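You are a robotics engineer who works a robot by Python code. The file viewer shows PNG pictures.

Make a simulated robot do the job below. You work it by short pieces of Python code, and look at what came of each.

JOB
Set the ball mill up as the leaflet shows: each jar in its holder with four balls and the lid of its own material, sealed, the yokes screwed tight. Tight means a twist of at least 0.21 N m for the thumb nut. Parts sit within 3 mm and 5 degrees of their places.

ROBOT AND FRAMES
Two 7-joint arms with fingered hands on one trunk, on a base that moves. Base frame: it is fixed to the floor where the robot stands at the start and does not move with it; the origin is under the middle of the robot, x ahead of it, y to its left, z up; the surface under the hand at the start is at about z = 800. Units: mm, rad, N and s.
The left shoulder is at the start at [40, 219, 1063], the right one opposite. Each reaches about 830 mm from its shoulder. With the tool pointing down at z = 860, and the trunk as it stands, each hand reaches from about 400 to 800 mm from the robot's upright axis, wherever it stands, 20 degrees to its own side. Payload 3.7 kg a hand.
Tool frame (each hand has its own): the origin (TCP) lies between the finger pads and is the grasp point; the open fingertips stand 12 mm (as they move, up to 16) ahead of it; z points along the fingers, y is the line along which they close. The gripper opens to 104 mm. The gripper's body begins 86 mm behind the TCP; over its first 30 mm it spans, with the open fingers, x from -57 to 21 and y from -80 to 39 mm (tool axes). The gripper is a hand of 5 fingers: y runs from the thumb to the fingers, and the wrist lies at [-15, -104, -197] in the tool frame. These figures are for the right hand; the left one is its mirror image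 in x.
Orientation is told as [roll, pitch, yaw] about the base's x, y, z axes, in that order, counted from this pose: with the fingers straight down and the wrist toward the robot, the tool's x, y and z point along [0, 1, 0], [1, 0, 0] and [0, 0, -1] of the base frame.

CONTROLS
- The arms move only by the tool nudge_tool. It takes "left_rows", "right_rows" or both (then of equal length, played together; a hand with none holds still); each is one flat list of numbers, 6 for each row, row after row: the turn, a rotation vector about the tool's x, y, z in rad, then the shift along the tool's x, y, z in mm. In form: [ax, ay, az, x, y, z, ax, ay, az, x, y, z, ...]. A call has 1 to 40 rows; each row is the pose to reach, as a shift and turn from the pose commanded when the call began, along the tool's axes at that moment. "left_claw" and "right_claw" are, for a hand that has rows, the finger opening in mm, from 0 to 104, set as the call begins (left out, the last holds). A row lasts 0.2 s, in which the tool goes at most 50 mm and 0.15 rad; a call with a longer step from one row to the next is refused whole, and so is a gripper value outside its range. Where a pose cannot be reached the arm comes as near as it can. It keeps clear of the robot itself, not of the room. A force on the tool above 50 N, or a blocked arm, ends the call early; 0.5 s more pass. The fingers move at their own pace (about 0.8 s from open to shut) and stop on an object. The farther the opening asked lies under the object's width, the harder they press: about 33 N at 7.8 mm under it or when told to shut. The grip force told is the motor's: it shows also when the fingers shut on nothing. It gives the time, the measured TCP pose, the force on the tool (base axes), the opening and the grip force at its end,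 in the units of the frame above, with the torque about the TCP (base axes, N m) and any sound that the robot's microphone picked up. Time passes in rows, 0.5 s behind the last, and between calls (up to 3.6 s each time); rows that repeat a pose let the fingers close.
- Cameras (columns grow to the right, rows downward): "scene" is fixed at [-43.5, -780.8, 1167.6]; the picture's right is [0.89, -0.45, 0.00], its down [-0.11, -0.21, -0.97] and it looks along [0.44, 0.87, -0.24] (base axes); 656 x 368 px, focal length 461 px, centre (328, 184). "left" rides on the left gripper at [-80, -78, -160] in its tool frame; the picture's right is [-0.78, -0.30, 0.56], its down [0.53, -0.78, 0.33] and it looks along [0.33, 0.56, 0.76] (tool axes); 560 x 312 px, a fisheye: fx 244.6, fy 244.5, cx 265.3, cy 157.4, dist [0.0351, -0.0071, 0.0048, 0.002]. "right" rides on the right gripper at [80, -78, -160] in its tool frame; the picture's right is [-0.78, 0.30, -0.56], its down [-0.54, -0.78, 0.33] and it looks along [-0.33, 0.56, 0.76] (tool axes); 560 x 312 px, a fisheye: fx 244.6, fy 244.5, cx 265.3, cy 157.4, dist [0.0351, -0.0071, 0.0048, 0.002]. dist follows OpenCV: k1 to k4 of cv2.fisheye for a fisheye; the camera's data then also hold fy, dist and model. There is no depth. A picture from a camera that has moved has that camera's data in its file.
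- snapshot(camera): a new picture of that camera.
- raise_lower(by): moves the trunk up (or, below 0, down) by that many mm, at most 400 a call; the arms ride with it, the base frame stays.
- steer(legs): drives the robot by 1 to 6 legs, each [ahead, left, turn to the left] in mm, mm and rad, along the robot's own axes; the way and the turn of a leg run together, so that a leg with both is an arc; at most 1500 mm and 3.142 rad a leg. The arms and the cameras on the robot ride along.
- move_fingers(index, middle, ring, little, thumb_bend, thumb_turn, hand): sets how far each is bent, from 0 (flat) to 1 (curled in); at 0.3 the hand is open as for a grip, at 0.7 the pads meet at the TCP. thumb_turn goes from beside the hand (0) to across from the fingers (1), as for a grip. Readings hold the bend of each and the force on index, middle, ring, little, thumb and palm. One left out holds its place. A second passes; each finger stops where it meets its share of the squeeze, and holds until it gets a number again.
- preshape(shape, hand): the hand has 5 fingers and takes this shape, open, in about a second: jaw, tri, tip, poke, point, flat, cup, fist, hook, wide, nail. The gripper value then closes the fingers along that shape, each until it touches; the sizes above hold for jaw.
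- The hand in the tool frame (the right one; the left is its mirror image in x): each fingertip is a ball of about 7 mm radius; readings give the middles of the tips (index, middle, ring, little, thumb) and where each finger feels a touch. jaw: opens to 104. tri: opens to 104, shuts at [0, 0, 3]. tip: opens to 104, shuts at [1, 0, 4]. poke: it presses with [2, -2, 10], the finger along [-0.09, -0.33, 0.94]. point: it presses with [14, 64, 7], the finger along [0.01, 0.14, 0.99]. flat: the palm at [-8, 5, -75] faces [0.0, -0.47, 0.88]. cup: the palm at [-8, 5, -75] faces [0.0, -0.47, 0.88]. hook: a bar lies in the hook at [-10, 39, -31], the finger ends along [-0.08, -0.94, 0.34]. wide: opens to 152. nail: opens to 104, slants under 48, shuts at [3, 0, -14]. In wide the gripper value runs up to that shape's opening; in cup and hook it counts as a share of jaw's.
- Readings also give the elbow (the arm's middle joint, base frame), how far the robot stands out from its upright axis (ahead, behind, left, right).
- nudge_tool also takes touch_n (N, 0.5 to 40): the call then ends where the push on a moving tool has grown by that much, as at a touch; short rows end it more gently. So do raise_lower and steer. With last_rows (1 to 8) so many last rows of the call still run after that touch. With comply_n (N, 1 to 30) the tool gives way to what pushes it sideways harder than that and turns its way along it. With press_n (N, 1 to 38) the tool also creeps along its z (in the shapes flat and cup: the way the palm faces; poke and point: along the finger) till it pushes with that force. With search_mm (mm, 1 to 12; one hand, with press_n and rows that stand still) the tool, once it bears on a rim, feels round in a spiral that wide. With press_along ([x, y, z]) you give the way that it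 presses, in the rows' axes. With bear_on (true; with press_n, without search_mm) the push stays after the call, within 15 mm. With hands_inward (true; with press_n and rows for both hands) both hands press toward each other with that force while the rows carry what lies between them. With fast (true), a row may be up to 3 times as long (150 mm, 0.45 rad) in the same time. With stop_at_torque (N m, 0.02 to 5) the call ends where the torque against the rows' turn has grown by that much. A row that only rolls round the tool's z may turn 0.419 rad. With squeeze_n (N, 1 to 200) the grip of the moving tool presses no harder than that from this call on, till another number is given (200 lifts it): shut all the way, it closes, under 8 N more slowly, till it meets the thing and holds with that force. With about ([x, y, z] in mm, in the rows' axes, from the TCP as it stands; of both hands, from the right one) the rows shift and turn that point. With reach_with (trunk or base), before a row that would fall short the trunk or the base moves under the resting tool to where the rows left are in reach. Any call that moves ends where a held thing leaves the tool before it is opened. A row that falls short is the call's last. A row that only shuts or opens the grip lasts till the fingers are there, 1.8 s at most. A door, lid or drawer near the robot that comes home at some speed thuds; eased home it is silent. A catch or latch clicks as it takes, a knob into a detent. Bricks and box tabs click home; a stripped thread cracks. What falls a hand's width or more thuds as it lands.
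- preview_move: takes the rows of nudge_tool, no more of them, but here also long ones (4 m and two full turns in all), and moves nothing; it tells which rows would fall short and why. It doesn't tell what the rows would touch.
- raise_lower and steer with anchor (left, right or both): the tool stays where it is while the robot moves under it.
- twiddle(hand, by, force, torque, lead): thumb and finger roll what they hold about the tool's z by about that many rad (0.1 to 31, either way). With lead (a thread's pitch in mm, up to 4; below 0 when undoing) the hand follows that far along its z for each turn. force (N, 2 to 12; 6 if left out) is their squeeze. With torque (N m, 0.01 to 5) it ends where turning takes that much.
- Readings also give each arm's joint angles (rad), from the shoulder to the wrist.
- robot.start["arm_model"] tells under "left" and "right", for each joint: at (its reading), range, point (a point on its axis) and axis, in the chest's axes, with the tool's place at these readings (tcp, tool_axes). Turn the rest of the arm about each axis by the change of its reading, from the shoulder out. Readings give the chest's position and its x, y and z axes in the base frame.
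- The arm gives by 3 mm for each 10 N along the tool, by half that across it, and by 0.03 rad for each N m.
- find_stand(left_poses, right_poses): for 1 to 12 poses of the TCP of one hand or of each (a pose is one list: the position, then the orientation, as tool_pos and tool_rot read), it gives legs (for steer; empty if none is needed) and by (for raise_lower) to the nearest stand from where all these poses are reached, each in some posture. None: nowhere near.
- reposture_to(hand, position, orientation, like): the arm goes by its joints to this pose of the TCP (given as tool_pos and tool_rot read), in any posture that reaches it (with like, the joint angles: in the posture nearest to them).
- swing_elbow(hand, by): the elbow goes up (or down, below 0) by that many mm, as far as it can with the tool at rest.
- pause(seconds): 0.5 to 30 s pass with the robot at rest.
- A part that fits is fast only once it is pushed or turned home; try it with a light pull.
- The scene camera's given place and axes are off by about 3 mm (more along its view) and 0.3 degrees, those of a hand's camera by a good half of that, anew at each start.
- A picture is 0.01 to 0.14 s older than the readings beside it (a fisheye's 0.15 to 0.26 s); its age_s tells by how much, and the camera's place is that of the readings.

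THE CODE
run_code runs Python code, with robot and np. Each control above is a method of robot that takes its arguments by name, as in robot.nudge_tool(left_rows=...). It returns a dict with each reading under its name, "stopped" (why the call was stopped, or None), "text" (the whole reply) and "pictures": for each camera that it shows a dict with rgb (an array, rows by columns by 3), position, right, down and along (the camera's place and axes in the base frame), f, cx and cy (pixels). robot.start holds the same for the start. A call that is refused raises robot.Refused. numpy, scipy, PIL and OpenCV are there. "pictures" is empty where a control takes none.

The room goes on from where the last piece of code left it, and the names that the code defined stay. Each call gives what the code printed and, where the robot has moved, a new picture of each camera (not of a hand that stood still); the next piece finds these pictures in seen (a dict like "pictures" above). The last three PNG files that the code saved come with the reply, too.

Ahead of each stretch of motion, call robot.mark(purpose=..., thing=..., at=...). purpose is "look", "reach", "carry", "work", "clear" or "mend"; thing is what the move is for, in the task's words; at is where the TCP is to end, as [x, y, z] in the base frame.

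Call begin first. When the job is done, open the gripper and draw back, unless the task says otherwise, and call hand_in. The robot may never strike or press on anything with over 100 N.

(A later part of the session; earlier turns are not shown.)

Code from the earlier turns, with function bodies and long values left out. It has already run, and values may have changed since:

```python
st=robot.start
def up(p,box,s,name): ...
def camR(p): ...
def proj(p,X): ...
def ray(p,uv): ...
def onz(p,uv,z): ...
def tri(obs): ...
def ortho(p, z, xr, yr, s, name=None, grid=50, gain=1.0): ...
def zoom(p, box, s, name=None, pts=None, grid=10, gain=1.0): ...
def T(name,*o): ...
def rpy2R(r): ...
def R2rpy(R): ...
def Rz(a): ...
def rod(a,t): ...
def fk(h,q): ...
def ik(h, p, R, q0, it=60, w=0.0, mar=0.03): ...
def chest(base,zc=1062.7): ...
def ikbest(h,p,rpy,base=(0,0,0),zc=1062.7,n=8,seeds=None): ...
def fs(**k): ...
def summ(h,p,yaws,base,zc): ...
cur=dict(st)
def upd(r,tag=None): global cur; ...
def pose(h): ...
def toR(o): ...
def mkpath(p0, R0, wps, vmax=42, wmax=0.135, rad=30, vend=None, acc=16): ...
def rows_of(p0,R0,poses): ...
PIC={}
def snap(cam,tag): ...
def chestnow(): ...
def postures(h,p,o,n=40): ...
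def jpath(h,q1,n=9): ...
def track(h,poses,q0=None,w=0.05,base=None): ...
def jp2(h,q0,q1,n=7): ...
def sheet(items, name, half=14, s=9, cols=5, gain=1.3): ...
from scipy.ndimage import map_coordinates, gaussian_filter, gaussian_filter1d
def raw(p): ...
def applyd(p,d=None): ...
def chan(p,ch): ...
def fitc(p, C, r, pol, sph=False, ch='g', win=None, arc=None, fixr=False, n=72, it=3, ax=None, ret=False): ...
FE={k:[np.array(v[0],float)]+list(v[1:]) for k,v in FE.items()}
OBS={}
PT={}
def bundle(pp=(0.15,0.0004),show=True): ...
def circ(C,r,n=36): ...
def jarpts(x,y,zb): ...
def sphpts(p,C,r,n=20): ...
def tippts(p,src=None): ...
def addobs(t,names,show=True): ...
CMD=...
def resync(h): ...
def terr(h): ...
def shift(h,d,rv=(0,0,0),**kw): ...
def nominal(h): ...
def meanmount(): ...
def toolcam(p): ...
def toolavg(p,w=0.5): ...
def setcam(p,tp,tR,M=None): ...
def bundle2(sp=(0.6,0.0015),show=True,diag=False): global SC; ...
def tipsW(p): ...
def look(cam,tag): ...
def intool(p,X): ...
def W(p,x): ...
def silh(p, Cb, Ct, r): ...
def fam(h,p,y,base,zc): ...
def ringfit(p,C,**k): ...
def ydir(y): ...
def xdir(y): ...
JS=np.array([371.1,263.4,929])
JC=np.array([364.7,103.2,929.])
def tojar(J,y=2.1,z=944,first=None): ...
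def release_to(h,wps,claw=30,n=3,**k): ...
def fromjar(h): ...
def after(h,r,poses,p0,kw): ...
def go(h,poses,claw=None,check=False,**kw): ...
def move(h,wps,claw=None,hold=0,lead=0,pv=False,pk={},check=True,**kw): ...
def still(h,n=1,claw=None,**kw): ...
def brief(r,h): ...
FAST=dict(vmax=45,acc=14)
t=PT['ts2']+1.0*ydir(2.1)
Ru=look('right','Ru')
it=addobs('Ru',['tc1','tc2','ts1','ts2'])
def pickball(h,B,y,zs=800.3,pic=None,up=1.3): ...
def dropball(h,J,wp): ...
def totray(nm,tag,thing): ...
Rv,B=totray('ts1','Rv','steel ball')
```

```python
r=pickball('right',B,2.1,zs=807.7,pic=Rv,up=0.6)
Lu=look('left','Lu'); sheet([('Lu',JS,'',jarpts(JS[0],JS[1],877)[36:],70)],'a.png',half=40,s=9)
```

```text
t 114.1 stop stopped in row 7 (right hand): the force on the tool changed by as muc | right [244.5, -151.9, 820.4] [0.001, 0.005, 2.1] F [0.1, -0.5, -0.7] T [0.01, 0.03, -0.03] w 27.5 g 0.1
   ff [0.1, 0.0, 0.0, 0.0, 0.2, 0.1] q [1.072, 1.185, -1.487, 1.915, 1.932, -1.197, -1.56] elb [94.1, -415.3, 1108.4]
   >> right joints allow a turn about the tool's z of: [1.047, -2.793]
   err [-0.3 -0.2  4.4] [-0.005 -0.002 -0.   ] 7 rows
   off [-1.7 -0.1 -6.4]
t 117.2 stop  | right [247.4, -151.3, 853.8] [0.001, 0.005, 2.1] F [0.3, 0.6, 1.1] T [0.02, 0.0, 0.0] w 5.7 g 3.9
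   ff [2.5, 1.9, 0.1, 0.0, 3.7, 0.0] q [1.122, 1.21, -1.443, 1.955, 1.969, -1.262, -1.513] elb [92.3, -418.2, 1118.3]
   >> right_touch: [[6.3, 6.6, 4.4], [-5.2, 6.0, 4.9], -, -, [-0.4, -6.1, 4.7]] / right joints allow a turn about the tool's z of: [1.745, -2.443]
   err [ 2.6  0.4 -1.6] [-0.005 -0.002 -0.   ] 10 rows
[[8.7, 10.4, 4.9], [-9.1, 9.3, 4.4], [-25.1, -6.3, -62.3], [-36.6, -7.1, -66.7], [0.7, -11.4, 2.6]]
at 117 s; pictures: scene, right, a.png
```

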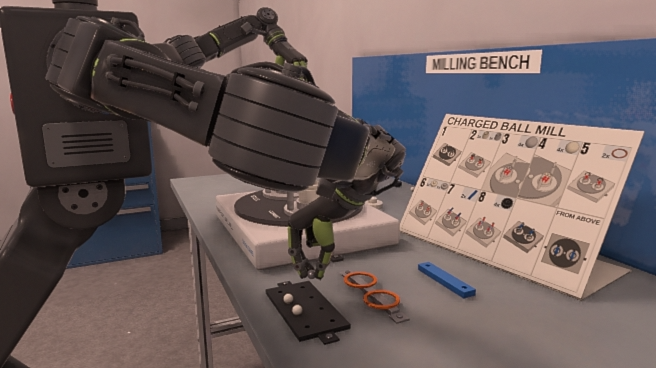

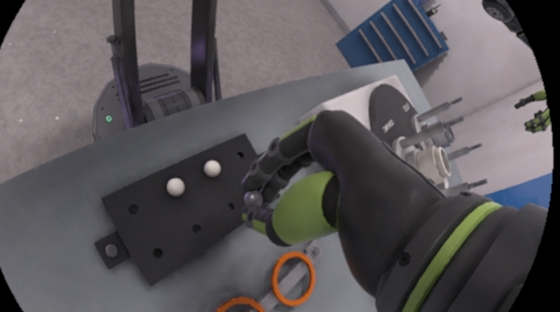

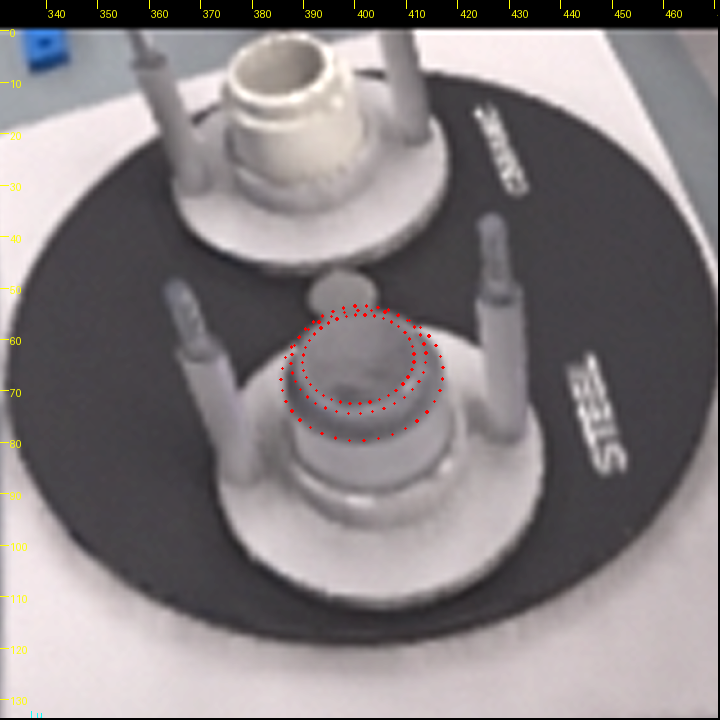

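```python
robot.mark(purpose='carry',thing='steel ball',at=[371,263,948])
dropball('right',JS,tojar(JS,z=948.5))
Rw,B=totray('tc2','Rw','ceramic ball')
```

```text
t 121.4 stop  | right [370.9, 265.1, 946.7] [0.001, 0.005, 2.1] F [-0.2, 0.7, -0.4] T [-0.04, 0.03, 0.01] w 4.6 g 3.2
   ff [3.1, 2.1, 0.1, 0.0, 4.1, 0.2] q [1.48, -0.108, -1.506, 1.002, 2.011, -1.248, -1.084] elb [284.1, -70.4, 1144.7]
   >> right_touch: [[4.7, 7.1, 5.0], [-5.2, 5.5, 5.1], -, -, [0.5, -6.5, 5.0]] / right joints allow a turn about the tool's z of: [2.618, -0.349]
   err [ 0.8 -0.  -1.8] [-0.005 -0.002 -0.   ] 17 rows
t 122.3 stop  | right [370.9, 264.6, 948.2] [0.001, 0.005, 2.1] F [-0.5, -0.5, -0.5] T [-0.02, 0.02, -0.01] w 21.5 g 0.0
   ff [0.1, 0.0, 0.0, 0.0, 0.0, 0.0] q [1.482, -0.112, -1.506, 0.998, 2.011, -1.25, -1.084] elb [280.1, -72.5, 1145.9]
   >> right joints allow a turn about the tool's z of: [2.618, -0.349]
   err [ 0.8 -0.5 -1.8] [-0.005 -0.002 -0.   ] 2 rows
t 126.9 stop  | right [203.0, -189.5, 844.2] [0.001, 0.005, 2.1] F [0.2, 0.1, 0.0] T [-0.01, -0.01, 0.02] w 28.5 g 0.0
   ff [0.1, 0.0, 0.1, 0.0, 0.0, 0.1] q [1.107, 1.384, -1.522, 2.04, 1.979, -1.215, -1.635] elb [41.9, -434.7, 1140.9]
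   >> right joints allow a turn about the tool's z of: [1.222, -2.443]
   err [ 0.7  0.3 -1.8] [-0.005 -0.002 -0.   ] 18 rows
tc2 [ 203.2 -189.   814. ] 7.5325397420885425 0.10034441083809442 1.0 ep [ 202.  -189.7  844.2]
at 127 s; pictures: scene, right, a.png
```

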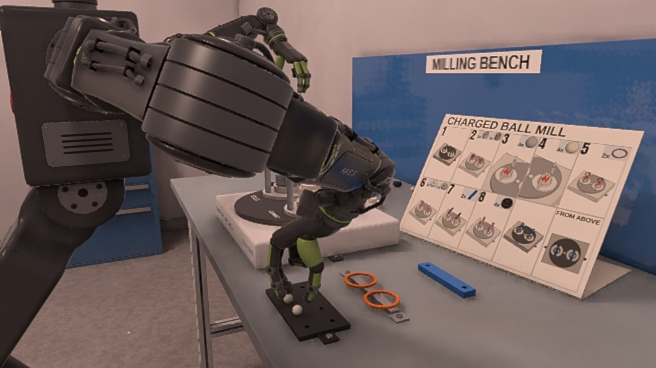

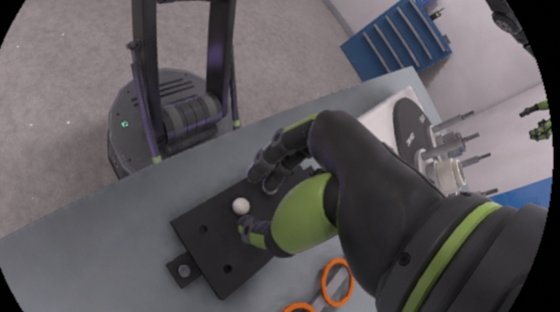

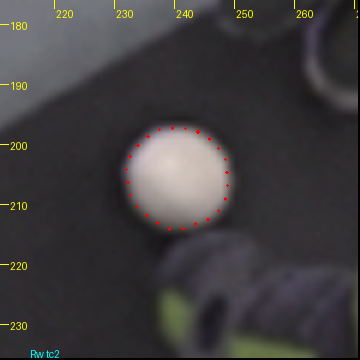

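```python
r=pickball('right',B,2.1,zs=807.7,pic=Rw,up=0.6)
```

```text
t 129.0 stop stopped in row 7 (right hand): the force on the tool changed by as muc | right [203.6, -190.0, 820.5] [0.001, 0.003, 2.1] F [0.5, 0.3, 0.4] T [0.01, 0.0, 0.05] w 29.0 g 0.0
   ff [0.1, 0.1, 0.0, 0.0, 0.0, 0.1] q [1.145, 1.356, -1.63, 2.004, 1.97, -1.155, -1.672] elb [48.9, -433.2, 1136.9]
   >> right joints allow a turn about the tool's z of: [1.047, -2.793]
   err [ 0.6 -1.8  3.5] [-0.003 -0.001 -0.   ] 7 rows
   off [-0.9  1.9 -6.5]
t 132.4 stop  | right [201.2, -188.0, 857.1] [0.001, 0.005, 2.1] F [-1.1, 0.5, -1.0] T [0.01, 0.05, -0.01] w 4.1 g 3.5
   ff [2.9, 0.9, 0.0, 0.0, 3.6, 0.0] q [1.194, 1.4, -1.576, 2.068, 2.002, -1.227, -1.614] elb [39.2, -434.1, 1145.1]
   >> right_touch: [[6.1, 4.1, 4.8], [-4.2, 2.4, 4.8], -, -, [0.1, -9.4, 4.9]] / right joints allow a turn about the tool's z of: [1.222, -2.443]
   err [-1.8  0.2  1.6] [-0.005 -0.002 -0.   ] 10 rows
[[9.8, 7.4, 3.7], [-8.5, 7.3, 3.8], [-24.9, -5.8, -61.8], [-36.5, -6.9, -66.4], [0.6, -14.2, 3.4]]
at 132 s; pictures: scene, right
```

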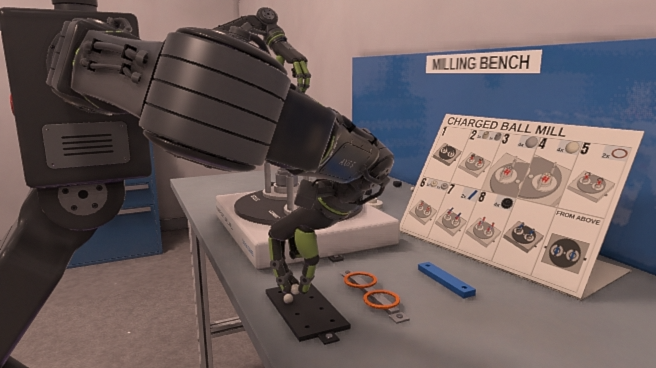

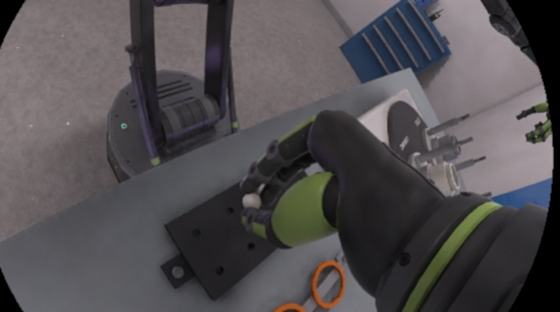

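```python
robot.mark(purpose='carry',thing='ceramic ball',at=[365,103,947])
dropball('right',JC,tojar(JC,z=947.5))
Rx0=look('right','Rx0')
Rx,B=totray('tc1','Rx','ceramic ball')
sheet([('Rx0',JC,'',jarpts(JC[0],JC[1],877)[36:],60)],'b.png',half=40,s=9)
```

```text
t 136.4 stop  | right [362.3, 106.0, 948.9] [0.001, 0.005, 2.1] F [-0.6, -0.5, -0.8] T [0.03, 0.04, -0.01] w 4.7 g 3.1
   ff [2.9, 1.1, 0.0, 0.1, 3.6, 0.1] q [1.475, 0.384, -1.499, 1.477, 2.037, -1.271, -1.093] elb [273.9, -227.7, 1143.1]
   >> right_touch: [[6.0, 3.8, 5.1], [-4.1, 3.3, 6.1], -, -, [-0.5, -8.3, 5.8]] / right joints allow a turn about the tool's z of: [3.665, -2.094]
   err [-1.4  1.1  1.4] [-0.005 -0.002 -0.   ] 14 rows
t 137.3 stop  | right [363.3, 105.1, 950.1] [0.001, 0.005, 2.1] F [0.8, -0.5, 0.5] T [0.0, -0.01, 0.0] w 23.7 g 0.2
   ff [0.0, 0.0, 0.1, 0.0, 0.0, 0.0] q [1.477, 0.387, -1.497, 1.48, 2.039, -1.271, -1.091] elb [272.2, -227.0, 1141.4]
   >> right joints allow a turn about the tool's z of: [3.665, -2.094]
   err [-0.4  0.2  1.1] [-0.005 -0.002 -0.   ] 2 rows
t 141.2 stop  | right [205.2, -149.7, 845.6] [0.001, 0.005, 2.1] F [0.1, 0.0, 1.0] T [0.0, -0.03, 0.01] w 26.7 g 0.1
   ff [0.0, 0.0, 0.1, 0.0, 0.0, 0.0] q [1.206, 1.304, -1.613, 2.101, 1.951, -1.155, -1.497] elb [68.9, -426.3, 1135.8]
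   >> right joints allow a turn about the tool's z of: [1.047, -2.967]
   err [ 1.3 -0.  -0.4] [-0.005 -0.002 -0.   ] 14 rows
tc1 [ 204.5 -149.7  814. ] 7.503057810519536 0.07006447133789395 1.0 ep [ 203.9 -149.5  846.3]
at 141 s; pictures: scene, right, a.png, b.png
```

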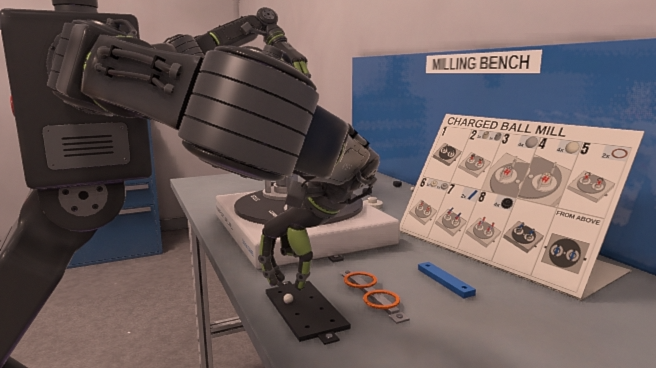

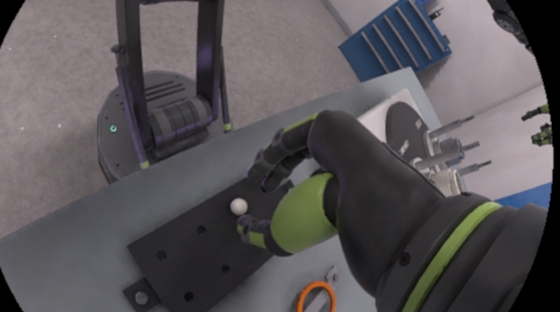

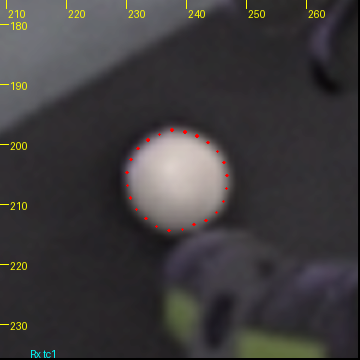

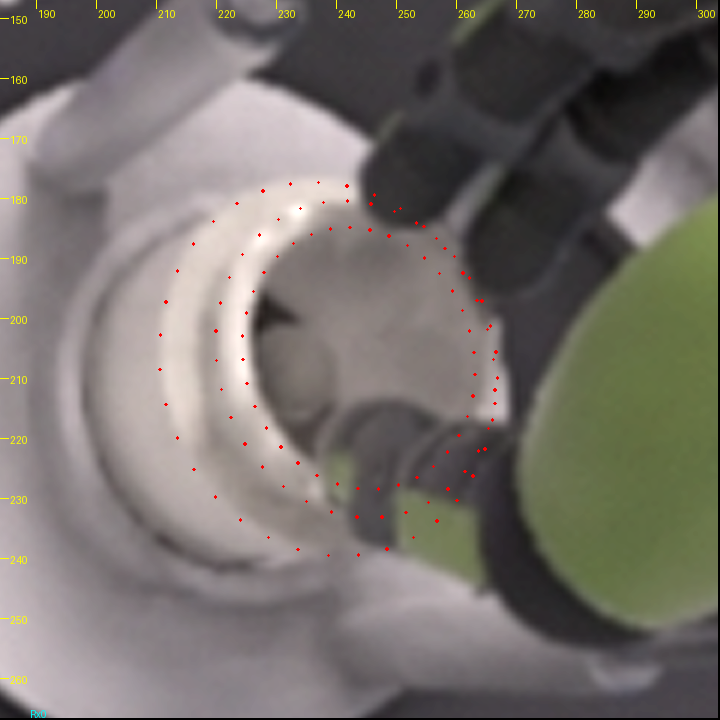

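```python
r=pickball('right',B,2.1,zs=807.7,pic=Rx,up=0.6)
TL=[('bfar',(823,349,812),-0.1),('bmid',(569,421,812),-0.4),('cj',(365,103,945),-2.15),('cjH',(365,125,1020),-2.15),('sj',(371,263,945),-2.15),('slid',(723,550,820),0.3),('clid',(623,264,820),-0.5),('y2',(785,171,812),-1.6),('y2C',(365,103,990),-1.6),('y2S',(371,263,990),-1.6),('nutB',(803,249,812),0),('nutC',(816,421,812),0.1),('nutD',(448,601,812),0.3),('Cn',(315,106,995),-2.0),('Sn',(321,265,995),-2.0),('Cf',(415,101,995),-2.0),('Sf',(421,261,995),-2.0)]
TR=[('ring1',(345,-138,812),2.6),('ring2',(339,-215,812),2.6),('ring2',(339,-215,812),0.6),('sj',(371,263,935),2.1),('cj',(365,103,935),2.1),('y1',(486,-195,812),0),('y1C',(365,103,990),1.53),('y1S',(371,263,990),1.53)]
for base,zc in [((120,90,0),1165),((70,150,-0.25),1165),((50,200,-0.45),1150)]:
    print(base,zc)
    for h,TT in(('left',TL),('right',TR)):
        s=''
        for nm,p,y in TT:
            o=fam(h,p,y,base,zc); s+=' %s:%s'%(nm,'--' if o is None else o[0])
        print('  ',h,s)
```

```text
t 143.3 stop stopped in row 7 (right hand): the force on the tool changed by as muc | right [204.6, -150.6, 820.4] [0.003, 0.003, 2.1] F [-0.7, -0.2, 1.5] T [0.05, 0.05, 0.01] w 26.6 g 0.0
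   ff [0.9, 0.1, 0.1, 0.1, 0.1, 0.0] q [1.15, 1.276, -1.63, 2.058, 1.92, -1.11, -1.534] elb [72.4, -425.1, 1124.5]
   >> right_touch: [[8.5, 23.8, 11.8], -, -, -, -] / right joints allow a turn about the tool's z of: [1.047, -2.967]
   err [ 0.5 -1.7  5.5] [-0.004  0.001 -0.   ] 7 rows
   off [-0.6  1.8 -6.4]
t 146.0 stop  | right [205.7, -149.9, 855.6] [0.001, 0.005, 2.1] F [0.6, 0.3, -0.8] T [-0.01, 0.0, 0.03] w 3.8 g 3.3
   ff [1.9, 3.1, 0.1, 0.1, 4.5, 0.0] q [1.201, 1.311, -1.58, 2.112, 1.958, -1.176, -1.484] elb [67.5, -427.5, 1134.4]
   >> right_touch: [[4.9, 4.4, 5.1], [-5.1, 4.8, 5.0], -, -, [0.8, -8.5, 5.3]] / right joints allow a turn about the tool's z of: [1.222, -2.967]
   err [ 1.6 -1.   0.2] [-0.005 -0.002 -0.   ] 10 rows
[[8.8, 8.5, 4.1], [-7.4, 9.6, 4.3], [-24.8, -5.7, -60.1], [-36.8, -7.0, -67.2], [1.7, -14.3, 4.6]]
(120, 90, 0) 1165
   left  bfar:0.65 bmid:0.64 cj:0.28 cjH:0.26 sj:0.21 slid:1.11 clid:0.71 y2:-- y2C:0.07 y2S:0.04 nutB:0.73 nutC:0.67 nutD:0.53 Cn:0.06 Sn:-- Cf:0.41 Sf:0.36
   right  ring1:0.37 ring2:0.43 ring2:0.06 sj:0.39 cj:0.31 y1:0.21 y1C:0.09 y1S:0.43
(70, 150, -0.25) 1165
   left  bfar:0.72 bmid:0.56 cj:0.35 cjH:0.32 sj:0.19 slid:1.11 clid:0.7 y2:-- y2C:0.14 y2S:-- nutB:0.86 nutC:0.77 nutD:0.4 Cn:0.13 Sn:-- Cf:0.47 Sf:0.33
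   right  ring1:0.41 ring2:0.34 ring2:0.41 sj:0.3 cj:0.63 y1:0.62 y1C:0.39 y1S:0.4
(50, 200, -0.45) 1150
   left  bfar:0.92 bmid:0.44 cj:0.35 cjH:0.33 sj:0.13 slid:1.07 clid:0.61 y2:-- y2C:0.15 y2S:-- nutB:0.95 nutC:0.98 nutD:0.26 Cn:0.15 Sn:-- Cf:0.46 Sf:0.28
   right  ring1:0.28 ring2:0.21 ring2:0.71 sj:0.21 cj:0.54 y1:0.95 y1C:0.62 y1S:0.33
at 146 s; pictures: scene, right
```

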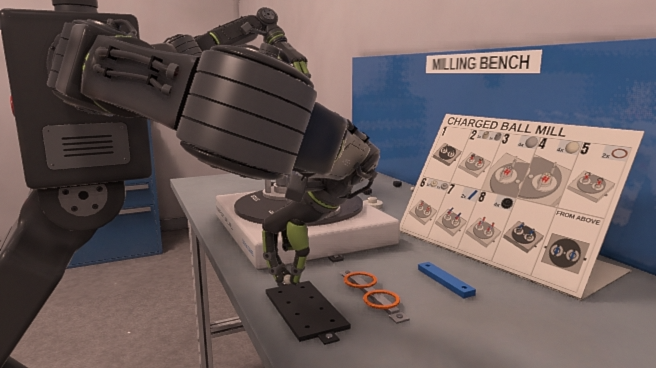

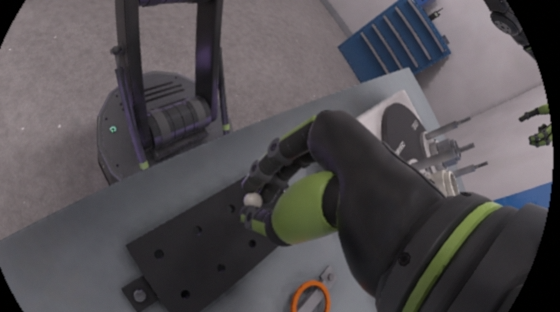

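```python
robot.mark(purpose='carry',thing='ceramic ball',at=[365,103,947])
dropball('right',JC,tojar(JC,z=947.5))
Ry0=look('right','Ry0')
r=move('right',fromjar('right')[:2]+[((275,-125,1000),2.6)],pk=FAST)
def basemove(fn):
    b0=np.array(cur['robot x, y, heading']); E={h:terr(h)[0] for h in CMD}
    r=upd(fn()); b1=np.array(cur['robot x, y, heading']); dR=Rz(b1[2]-b0[2])
    for h in CMD: CMD[h]=(pose(h)[0]-dR@E[h],dR@CMD[h][1]); print(h,r[h+'_tool_pos'],r[h+'_tool_rot'],terr(h)[1].round(3),r[h+'_wrist_force'])
    print('stop',r['stopped'],'base',b1,'chest',r['chest position'],[l for l in r['text'].split('\n') if l.split(':')[0] not in st and l.strip()]); return r
def drive(x,y,th):
    b=np.array(cur['robot x, y, heading']); d=Rz(-b[2])[:2,:2]@(np.array([x,y])-b[:2]); t=th-b[2]
    V=np.eye(2) if abs(t)<1e-4 else np.array([[np.sin(t)/t,-(1-np.cos(t))/t],[(1-np.cos(t))/t,np.sin(t)/t]])
    a=np.linalg.solve(V,d); return basemove(lambda:robot.steer(legs=[[float(a[0]),float(a[1]),float(t) if abs(t)>0.012 else 0.0]]))
robot.mark(purpose='reach',thing='ceramic ball',at=[823,349,813])
r=drive(70,150,-0.25)
Ly=look('left','Ly'); Ry=look('right','Ry')
sheet([('Ry0',JC,'',None,50)],'b.png',half=30,s=9)
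```

```text
t 149.6 stop  | right [363.7, 104.2, 946.6] [0.001, 0.005, 2.1] F [0.4, -0.7, -0.6] T [-0.05, 0.01, 0.01] w 3.2 g 4.0
   ff [2.0, 3.4, 0.1, 0.0, 4.6, 0.1] q [1.457, 0.391, -1.499, 1.48, 2.025, -1.264, -1.1] elb [272.2, -225.9, 1145.5]
   >> right_touch: [[5.0, 4.8, 4.5], [-5.6, 5.0, 4.5], -, -, [1.4, -9.0, 5.3]] / right joints allow a turn about the tool's z of: [3.665, -2.094]
   err [ 0.  -0.7 -0.9] [-0.005 -0.002 -0.   ] 13 rows
t 150.5 stop  | right [360.8, 106.0, 947.6] [0.001, 0.005, 2.1] F [0.6, 0.1, -1.0] T [0.01, 0.01, 0.0] w 25.3 g 0.3
   ff [0.0, 0.0, 0.1, 0.0, 0.1, 0.1] q [1.459, 0.389, -1.499, 1.484, 2.025, -1.262, -1.094] elb [272.2, -225.9, 1145.5]
   >> right joints allow a turn about the tool's z of: [3.665, -2.094]
   err [-2.9  1.1 -1.4] [-0.005 -0.002 -0.   ] 2 rows
t 153.2 stop  | right [274.0, -126.7, 1001.4] [0.0, 0.001, 2.6] F [0.4, -0.1, -0.8] T [0.02, 0.01, 0.02] w 26.8 g 0.0
   ff [0.0, 0.1, 0.1, 0.0, 0.0, 0.0] q [1.497, 0.976, -1.386, 1.854, 2.215, -1.766, -1.618] elb [164.6, -378.6, 1161.1]
   >> right joints allow a turn about the tool's z of: [1.92, -1.745]
   err [-1.  -1.7  1.4] [-0.001 -0.001 -0.   ] 10 rows
left [714.3, 424.5, 1115.6] [0.009, -0.001, -1.353] [ 0.002 -0.004  0.001] [-0.8, -1.0, 0.7]
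right [343.0, -148.0, 999.2] [0.0, 0.003, 2.348] [-0.002 -0.002 -0.   ] [0.0, -0.4, -0.6]
stop None base [ 66.9   150.     -0.248] chest [69.1, 149.7, 1171.7] []
at 155 s; pictures: scene, right, left, b.png
```

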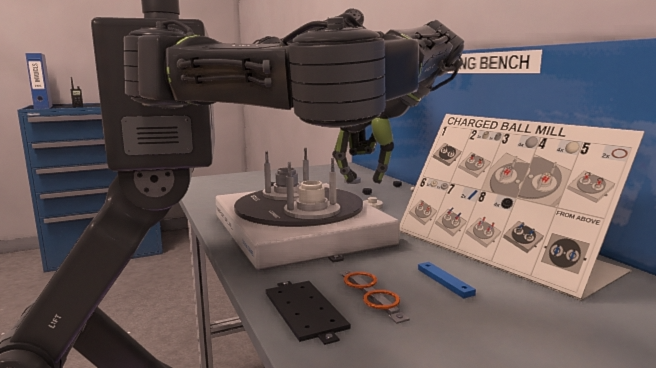

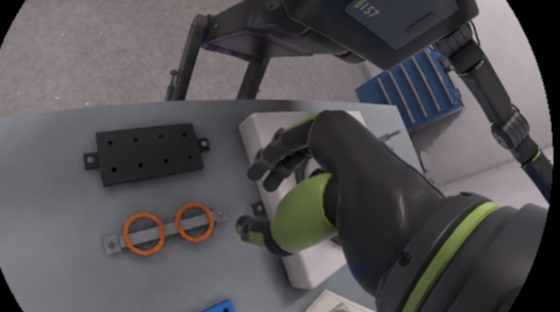

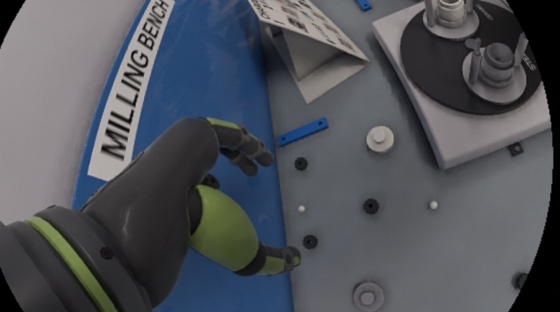

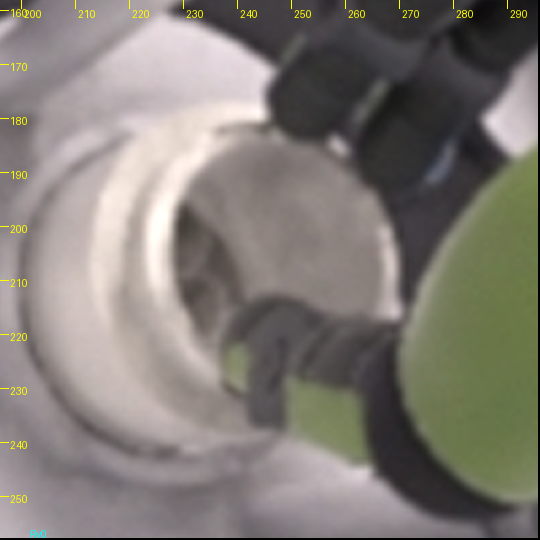

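```python
FE['nutB'][0]=PT['nutB']
it=addobs('Ly',['nutA','nutB','nutC','bfar','bmid','y2n','y2f','pS'])+addobs('Ry',[])
for n in('ring1','ring2'):
    C,a,b=ringfit(Ry,PT[n]); OBS[('Ry',n)]=proj(Ry,C); print(n,C.round(1),PT[n].round(1))
for k in [k for k in OBS if k[0]=='Ro']: OBS.pop(k)
bundle2(sp=(0.7,0.0012),show=['bfar','bmid','nutB','nutC','y2n','y2f','ring1','ring2'])
for t in('Ly','Lc','Le'):
    p=PIC[t]; img=gaussian_filter(chan(p,'blue'),0.7); out=[]
    for y in (170,250,350,420,550):
        xs=np.arange(850,900,0.25); uv=proj(p,np.c_[xs,np.full_like(xs,y),np.full_like(xs,800.3)])
        if uv[:,1].min()<2: continue
        I=map_coordinates(img,[uv[:,1],uv[:,0]],order=1); out.append((y,xs[np.argmax(gaussian_filter1d(np.gradient(I),3))]))
    print(t,out)
```

```text
Ly nutA [680.2 385.5 815.3] 3.2 0.1 1.0
Ly nutB [803.3 247.1 815.4] 3.2 0.27 1.0
Ly nutC [816.6 421.5 815.7] 4.1 0.14 0.76
Ly bfar [823.  347.1 808.4] 5.9 0.12 1.0
Ly bmid [568.3 421.3 807.6] 6.4 0.13 1.0
Ly y2n [734.5 169.4 810.2] 3.9 0.26 1.0
Ly y2f [834.5 166.3 809.9] 3.9 0.16 1.0
Ly pS [369.7 262.9 875.8] 61.5 0.23 0.79
ring1 [ 343.5 -137.7  810.7] [ 345.3 -138.   810.7]
ring2 [ 337.5 -214.2  810.2] [ 339.1 -214.7  810.2]
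left [-1.1  0.9  1.6] [ 0.0036 -0.0021 -0.0002] +- [0.4447 0.4345 0.6043 0.0012 0.0011 0.0009]
right [-1.88 -1.52 -1.7 ] [-0.0006 -0.0013  0.0015] +- [0.6767 0.6272 0.6913 0.0014 0.0014 0.0011]
scene [1.85 1.19 3.13] [-0.0016 -0.0019  0.0064] +- [1.3445 1.2593 1.6641 0.0012 0.0013 0.0022]
bfar [822.5 348.1 807.7] +- [0.6 0.5 0.6] {'L0': [-0.1, 0.1], 'Lb': [-0.0, 0.0], 'Lc': [-0.0, 0.0], 'R0': [0.1, 0.1], 'S0': [0.2, 0.1], 'Le': [0.1, -0.2], 'Ly': [0.1, 0.2]}
bmid [569.  421.1 807.4] +- [0.4 0.4 0.6] {'L0': [0.2, -0.1], 'Lb': [-0.1, 0.1], 'Lc': [-0.2, 0.0], 'R0': [0.0, 0.1], 'Ld': [-0.2, 0.1], 'Le': [0.1, -0.0], 'Lf': [0.1, 0.1], 'Rn': [-0.0, 0.0], 'Lm': [-0.0, -0.1], 'Ln': [-0.1, -0.1], 'Ly': [-0.2, -0.2]}
nutB [802.7 248.5 815.2] +- [0.7 0.5 0.7] {'L0': [0.1, -0.0], 'Lb': [0.0, -0.1], 'Lc': [-0.0, 0.1], 'R0': [0.0, -0.1], 'Ly': [0.1, 0.1]}
nutC [816.  421.4 815.4] +- [0.8 0.5 0.8] {'Lb': [-0.0, -0.0], 'Lc': [0.1, -0.0], 'Ld': [-0.0, -0.0], 'Le': [-0.1, 0.0], 'Ln': [0.0, 0.3], 'Ly': [-0.0, -0.2]}
ring1 [ 344.6 -138.   810.5] +- [0.4 0.4 0.6] {'S0': [-0.0, -0.3], 'R0': [-0.1, 0.1], 'L0': [-0.0, -0.0], 'Rp': [-0.0, 0.1], 'Ry': [0.1, 0.1]}
ring2 [ 338.3 -214.6  810. ] +- [0.4 0.4 0.7] {'S0': [-0.2, -0.1], 'R0': [-0.1, -0.0], 'Rp': [0.1, 0.1], 'Ry': [-0.0, 0.0]}
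y2f [833.9 168.5 810. ] +- [0.6 0.5 0.5] {'L0': [-0.0, -0.2], 'La': [-0.0, 0.0], 'Lc': [0.1, -0.0], 'R0': [-0.0, 0.0], 'Ly': [-0.0, 0.2]}
y2n [734.1 171.1 810. ] +- [0.5 0.4 0.5] {'L0': [0.1, 0.2], 'La': [-0.0, -0.1], 'Lb': [-0.0, 0.0], 'Lc': [-0.0, 0.0], 'R0': [0.1, -0.0], 'Rn': [-0.0, -0.0], 'Lm': [-0.1, -0.1], 'Ly': [0.1, 0.1]}
Ly [(170, 865.75), (250, 870.0), (350, 873.75), (420, 875.25), (550, 881.75)]
Lc [(250, 867.25), (350, 871.5), (420, 874.25), (550, 879.5)]
Le [(420, 873.75), (550, 879.5)]
at 155 s; pictures: none, as the robot has not moved
```

```python
Sy=look('scene','Sy')
G=np.array([[x,y,z] for x in (0,) for y in (-40,-20,0,20,30,40,50) for z in range(-120,11,10)],float)
sheet([('Sy',W(Ry,(0,0,-45)),'',W(Ry,G),50)],'a.png',half=50,s=10,gain=1.8)
print(Ry['ep'],R2rpy(Ry['eR']),(Ry['eR'].T@(Ry['ep']-Sy['position'])).round())
```

```text
[ 343.01373568 -147.77034019 1000.27275974] [-0.00016997  0.00231288  2.34836159] [-716.  181.  165.]
at 155 s; pictures: a.png
```

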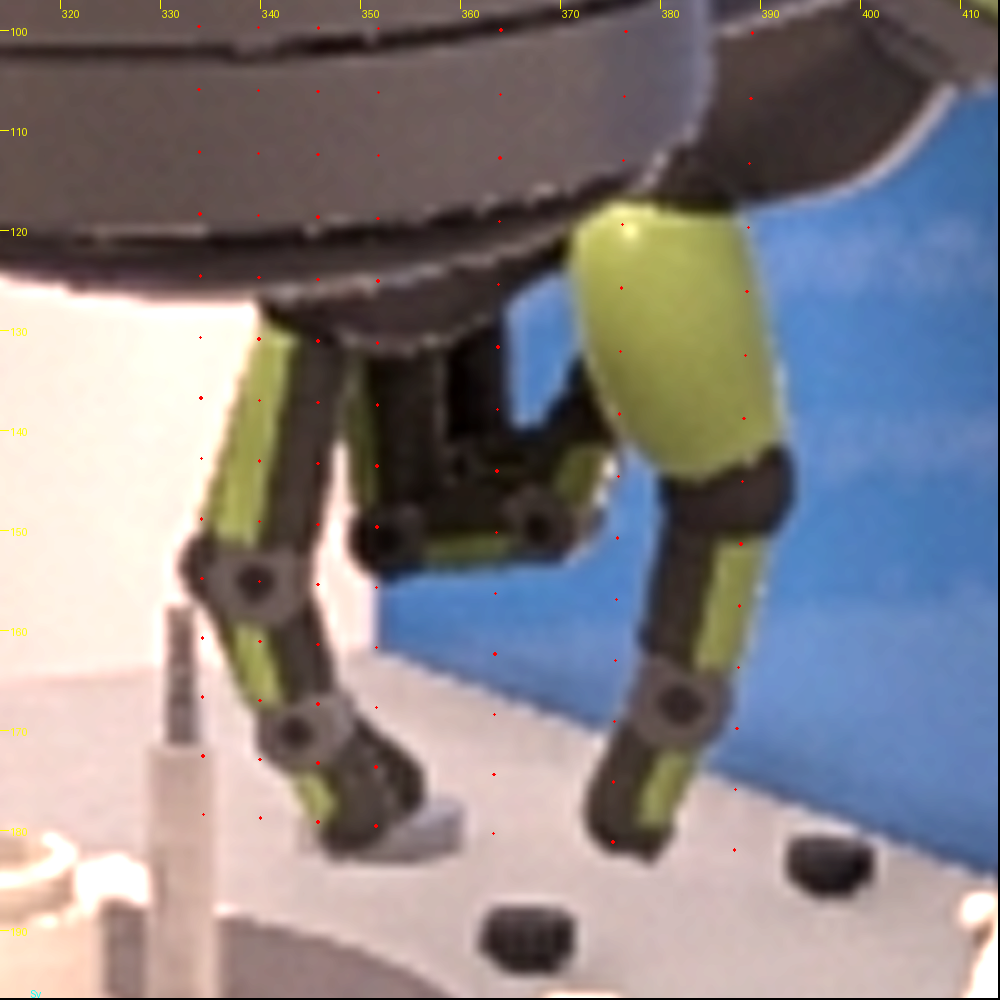

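```python
Rb=rpy2R([0,-0.09,-0.04]); B=PT['bfar'].copy(); tg=B-Rb@np.array([0,2.5,4]); print(tg)
r=move('left',[((790,360,960),Rb),((tg[0]-4,tg[1],880),Rb),((tg[0]-2,tg[1],842),Rb)],claw=24,hold=1,pk=dict(vmax=42,acc=12,vend=8))
Lz=look('left','Lz'); f=fitc(Lz,B,7,-1,sph=True,it=4); Bz=onz(Lz,f['uv'],807.8); print(Bz,f['r'],f['n'],Lz['ep'])
it=addobs('Lz',['nutB','y2n','y2f']); print(PT['nutB'],PT['y2n'])
sheet([('Lz',Bz,'',np.vstack([sphpts(Lz,Bz,7.5),tippts(Lz)]),45)],'a.png',half=35,s=9,cols=2)
```

```text
[819.67556179 348.19829181 811.4386046 ]
t 159.8 stop  | left [817.0, 349.8, 843.2] [0.001, -0.095, -0.037] F [-0.2, 0.1, 0.2] T [-0.03, -0.01, 0.03] w 23.0 g 0.1
   ff [0.0, 0.0, 0.1, 0.0, 0.0, 0.0] q [1.229, 0.756, -1.414, 1.012, 0.935, -0.744, 0.71] elb [430.2, 490.6, 1091.5]
   >> left joints allow a turn about the tool's z of: [0.349, -1.222]
   err [-0.7  1.6  1.2] [ 0.001 -0.005  0.003] 18 rows
[822.15372772 347.17264414 807.8       ] 6.7353488732559805 1.0 [817.68264757 350.17321041 842.27874369]
Lz nutB [802.6 248.1 815.2] 4.0 0.05 1.0
Lz y2n [734.  170.8 810. ] 4.8 0.05 1.0
Lz y2f [833.9 168.3 810. ] 4.7 0.09 1.0
[802.69851409 248.48300896 815.2274384 ] [734.10527326 171.13753233 810.04555291]
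at 160 s; pictures: scene, left, a.png
```

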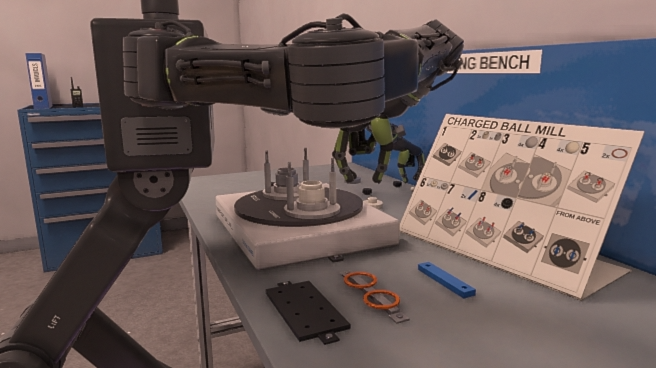

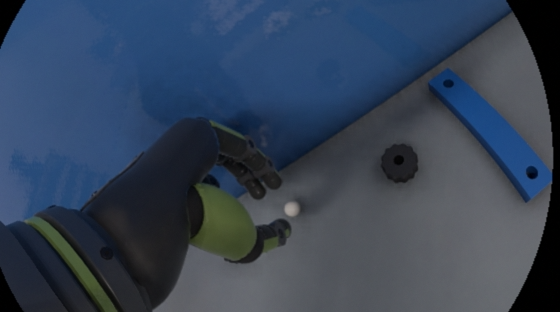

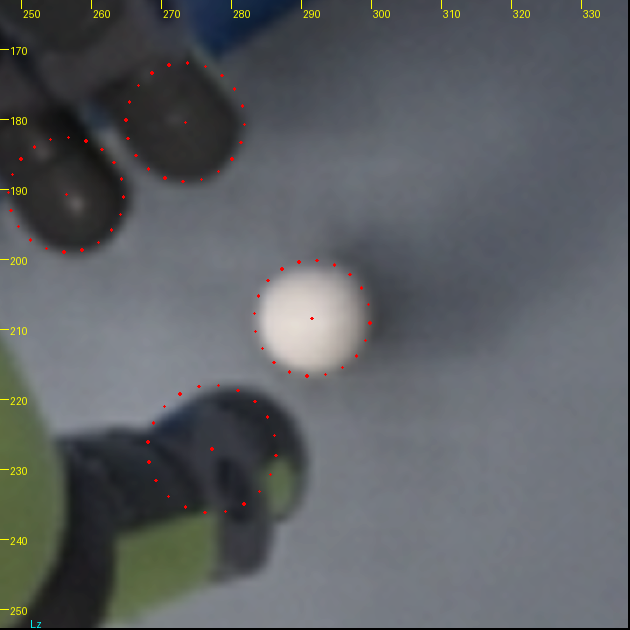

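```python
print(Lz['tips'])
p,R=CMD['left']; d=Bz-Rb@np.array([0,2.5,4])-Lz['ep']; d[2]=0; dz=814.3-Lz['ep'][2]
r=move('left',[(p+d+[0,0,dz*0.45],None),(p+d+[0,0,dz-4.5],None)],touch_n=2.0,pk=dict(vmax=5,acc=5),check=False)
La2=look('left','La2'); f=fitc(La2,Bz,7,-1,sph=True,it=4); B2=onz(La2,f['uv'],807.8); print(intool(La2,B2),La2['ep'])
sheet([('La2',B2,'',np.vstack([sphpts(La2,B2,7.5),tippts(La2)]),35)],'a.png',half=35,s=9,cols=2)
bt=intool(La2,B2)
if abs(bt[0])<3 and abs(pose('left')[0][2]-814.3)<3.5:
    p,R=CMD['left']
    r=go('left',[(p+[x,0,z],R) for x,z in ((0,0),(0,0),(0,0),(0,0),(0,0.3),(0,1),(0,3),(-2,12),(-6,25),(-10,35))],claw=0,squeeze_n=3.5); print(r['left_fingertips'])
```

```text
[[ -9.4  18.6   4.2]
 [  8.7  18.8   4. ]
 [ 24.8  -6.9 -55.1]
 [ 37.2  -8.4 -61.6]
 [  0.6 -19.3   2.2]]
t 161.9 stop stopped in row 7 (left hand): the force on the tool changed by as much | left [819.4, 347.0, 813.8] [0.0, -0.093, -0.037] F [-1.0, -0.2, 0.4] T [-0.01, 0.03, 0.01] w 23.1 g 0.0
   ff [0.1, 0.0, 0.1, 0.0, 0.8, 0.1] q [1.201, 0.709, -1.452, 0.934, 0.935, -0.672, 0.723] elb [434.3, 478.8, 1083.6]
   >> left_touch: [-, -, -, -, [-3.8, -24.5, 11.6]] / left joints allow a turn about the tool's z of: [0.175, -1.047]
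   err [0.1 1.7 4.3] [-0.    -0.003  0.003] 7 rows
[1.44407203 1.78133227 6.50539349] [819.8680336 346.0926716 814.1105416]
t 164.8 stop  | left [810.9, 346.7, 847.7] [0.001, -0.096, -0.036] F [0.4, 0.8, 0.8] T [0.01, -0.01, 0.02] w 5.7 g 3.8
   ff [1.2, 2.6, 0.1, 0.0, 3.9, 0.1] q [1.239, 0.782, -1.433, 1.077, 0.911, -0.763, 0.764] elb [427.0, 496.8, 1095.5]
   >> left_touch: [[-4.6, 6.0, 4.9], [6.3, 6.4, 6.0], -, -, [0.0, -6.6, 4.8]] / left joints allow a turn about the tool's z of: [0.349, -1.222]
   err [ 1.6  1.4 -1.1] [ 0.001 -0.006  0.004] 10 rows
[[-9.2, 9.0, 4.1], [8.4, 9.9, 4.2], [25.0, -6.1, -60.7], [36.0, -7.1, -67.2], [-0.8, -11.5, 3.4]]
at 165 s; pictures: scene, left, a.png
```

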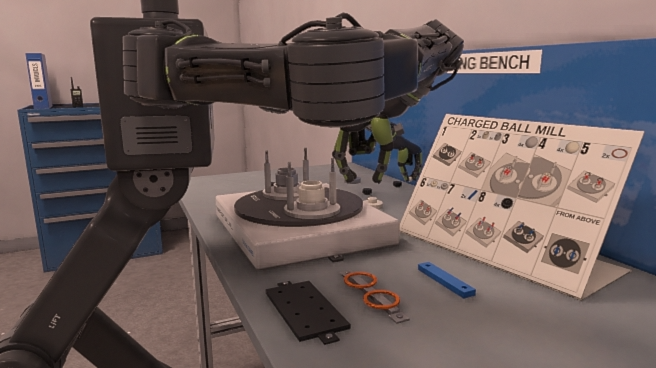

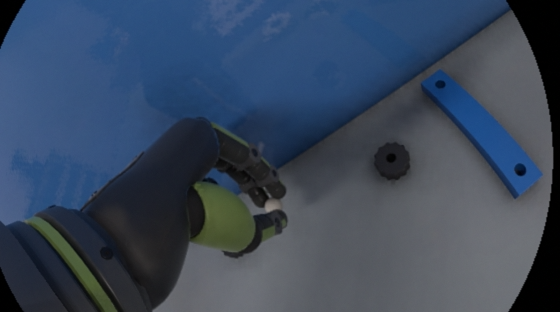

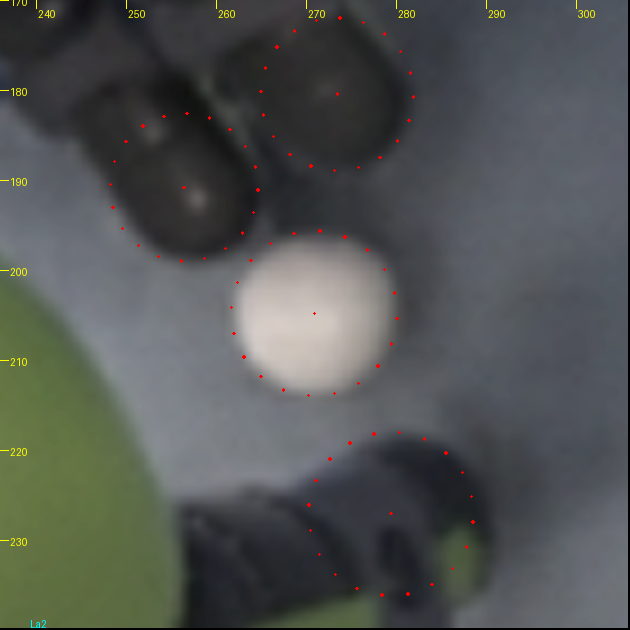

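```python
robot.mark(purpose='carry',thing='ceramic ball',at=[365,103,947])
r=move('left',[((700,320,930),None),((520,220,1020),None),((402,152,1025),-2.15)],pk=FAST)
Lb2=look('left','Lb2')
sheet([('Lb2',JS-[0,0,20],'',None,30)],'b.png',half=35,s=9,gain=2.0)
t=JC+1*ydir(-2.15)
dropball('left',JC,[((t[0]+2,t[1]+4,1005),-2.15),((t[0],t[1],980),-2.15),((t[0],t[1],947.5),-2.15)])
robot.mark(purpose='reach',thing='ceramic ball',at=[569,421,813])
p,R=CMD['left']; t=PT['bmid']+1.0*ydir(-0.7)
r=move('left',[((p[0],p[1],1020),R),((480,230,1020),None),((t[0]-5,t[1]-10,930),-0.7),((t[0],t[1],840),-0.7)],hold=1,pk=FAST)
Lc2=look('left','Lc2'); f=fitc(Lc2,PT['bmid'],7,-1,sph=True,it=4); B=onz(Lc2,f['uv'],807.8); print(B,f['r'],f['n'],Lc2['ep'])
```

```text
t 169.4 stop  | left [403.4, 153.5, 1022.1] [-0.001, 0.002, -2.143] F [0.2, -0.7, 0.0] T [0.0, 0.01, -0.02] w 6.1 g 3.0
   ff [1.1, 2.8, 0.1, 0.0, 3.6, 0.0] q [1.468, 0.862, -1.288, 2.115, 2.005, -1.264, -0.665] elb [429.5, 519.6, 1157.0]
   >> left_touch: [[-5.0, 6.1, 5.7], [6.2, 6.4, 6.3], -, -, [-0.2, -6.2, 5.4]] / left joints allow a turn about the tool's z of: [2.793, -1.047]
   err [ 1.4  1.5 -2.9] [ 0.002 -0.     0.007] 19 rows
t 171.1 stop  | left [365.7, 104.7, 945.7] [-0.001, 0.002, -2.143] F [-0.2, -0.2, -0.2] T [0.03, -0.03, -0.01] w 6.1 g 4.1
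   ff [1.1, 2.8, 0.0, 0.0, 3.6, 0.0] q [1.358, 0.717, -1.438, 2.166, 1.738, -1.08, -0.525] elb [445.3, 478.3, 1126.8]
   >> left_touch: [[-4.7, 5.7, 4.5], [5.8, 6.4, 6.0], -, -, [-0.1, -6.3, 5.2]] / left joints allow a turn about the tool's z of: [3.142, -1.047]
   err [ 1.5  2.3 -1.8] [ 0.002 -0.     0.007] 7 rows
t 172.0 stop  | left [365.9, 104.5, 948.5] [-0.001, 0.002, -2.143] F [-0.1, -0.1, 0.0] T [-0.01, -0.04, 0.0] w 23.2 g 0.1
   ff [0.0, 0.0, 0.1, 0.0, 0.0, 0.0] q [1.361, 0.714, -1.436, 2.166, 1.742, -1.084, -0.522] elb [444.0, 476.8, 1122.9]
   >> left joints allow a turn about the tool's z of: [2.967, -1.047]
   err [ 1.7  2.1 -0.5] [ 0.002 -0.     0.007] 2 rows
t 176.7 stop  | left [569.7, 421.3, 839.5] [0.001, -0.002, -0.695] F [0.1, -0.3, 0.3] T [0.01, -0.01, -0.03] w 27.6 g 0.0
   ff [0.1, 0.0, 0.0, 0.0, 0.0, 0.0] q [1.047, 1.504, -1.475, 1.878, 1.442, -0.529, -0.07] elb [271.1, 646.5, 1150.8]
   >> left joints allow a turn about the tool's z of: [0.0, 0.0]
   err [-0.1  0.8 -0.5] [-0.001 -0.002  0.005] 19 rows
[569.03096661 420.67150964 807.8       ] 7.113994449535294 1.0 [569.90568213 420.85296378 838.83643641]
at 177 s; pictures: scene, left, b.png
```

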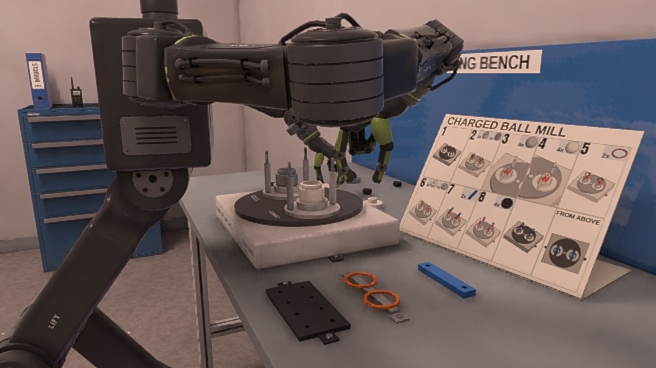

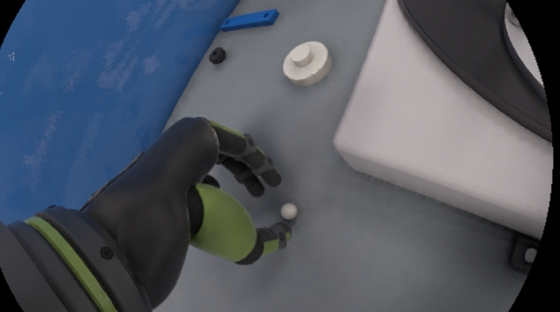

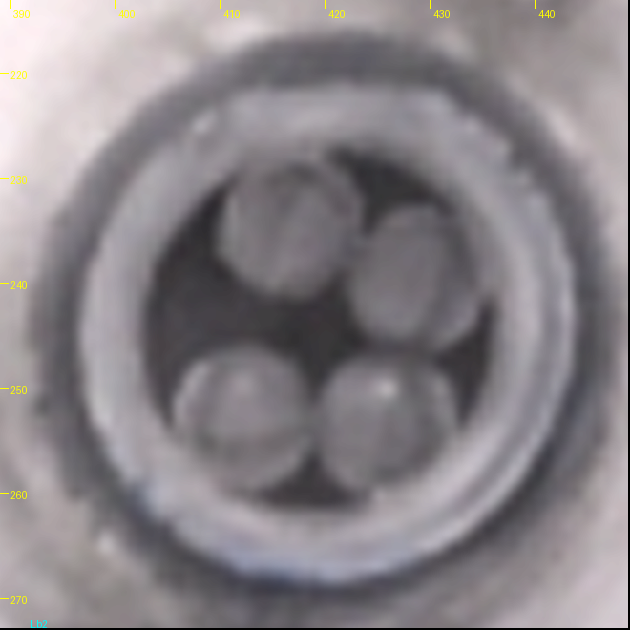

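```python
r=pickball('left',B,-0.7,pic=Lc2,up=1.2)
```

```text
t 178.8 stop stopped in row 7 (left hand): the force on the tool changed by as much | left [570.9, 420.0, 812.0] [0.001, 0.0, -0.695] F [0.1, 0.1, 1.5] T [0.01, 0.02, 0.0] w 28.0 g 0.0
   ff [0.0, 0.0, 0.0, 0.0, 0.8, 0.0] q [1.096, 1.461, -1.606, 1.829, 1.415, -0.45, -0.061] elb [282.8, 643.1, 1150.1]
   >> left_touch: [-, -, -, -, [-3.5, -26.3, 13.1]] / left joints allow a turn about the tool's z of: [0.0, 0.0]
   err [1.2 0.3 3. ] [ 0.001 -0.001  0.005] 7 rows
   off [-1.1  0.  -4.2]
t 181.2 stop  | left [569.5, 421.2, 847.7] [0.001, -0.002, -0.695] F [0.2, -0.7, 0.0] T [0.02, 0.02, 0.05] w 5.0 g 3.3
   ff [2.2, 1.8, 0.0, 0.0, 4.1, 0.0] q [1.14, 1.511, -1.55, 1.883, 1.461, -0.545, -0.077] elb [270.2, 646.5, 1156.9]
   >> left_touch: [[-5.2, 5.4, 4.5], [5.3, 7.0, 4.6], -, -, [-0.1, -7.2, 3.8]] / left joints allow a turn about the tool's z of: [2.967, 0.0]
   err [-0.2  1.5  0.7] [-0.001 -0.002  0.005] 10 rows
[[-9.0, 9.1, 3.3], [9.8, 10.3, 4.7], [24.6, -5.4, -61.4], [36.9, -6.6, -67.4], [-0.1, -12.9, 2.5]]
at 181 s; pictures: scene, left
```

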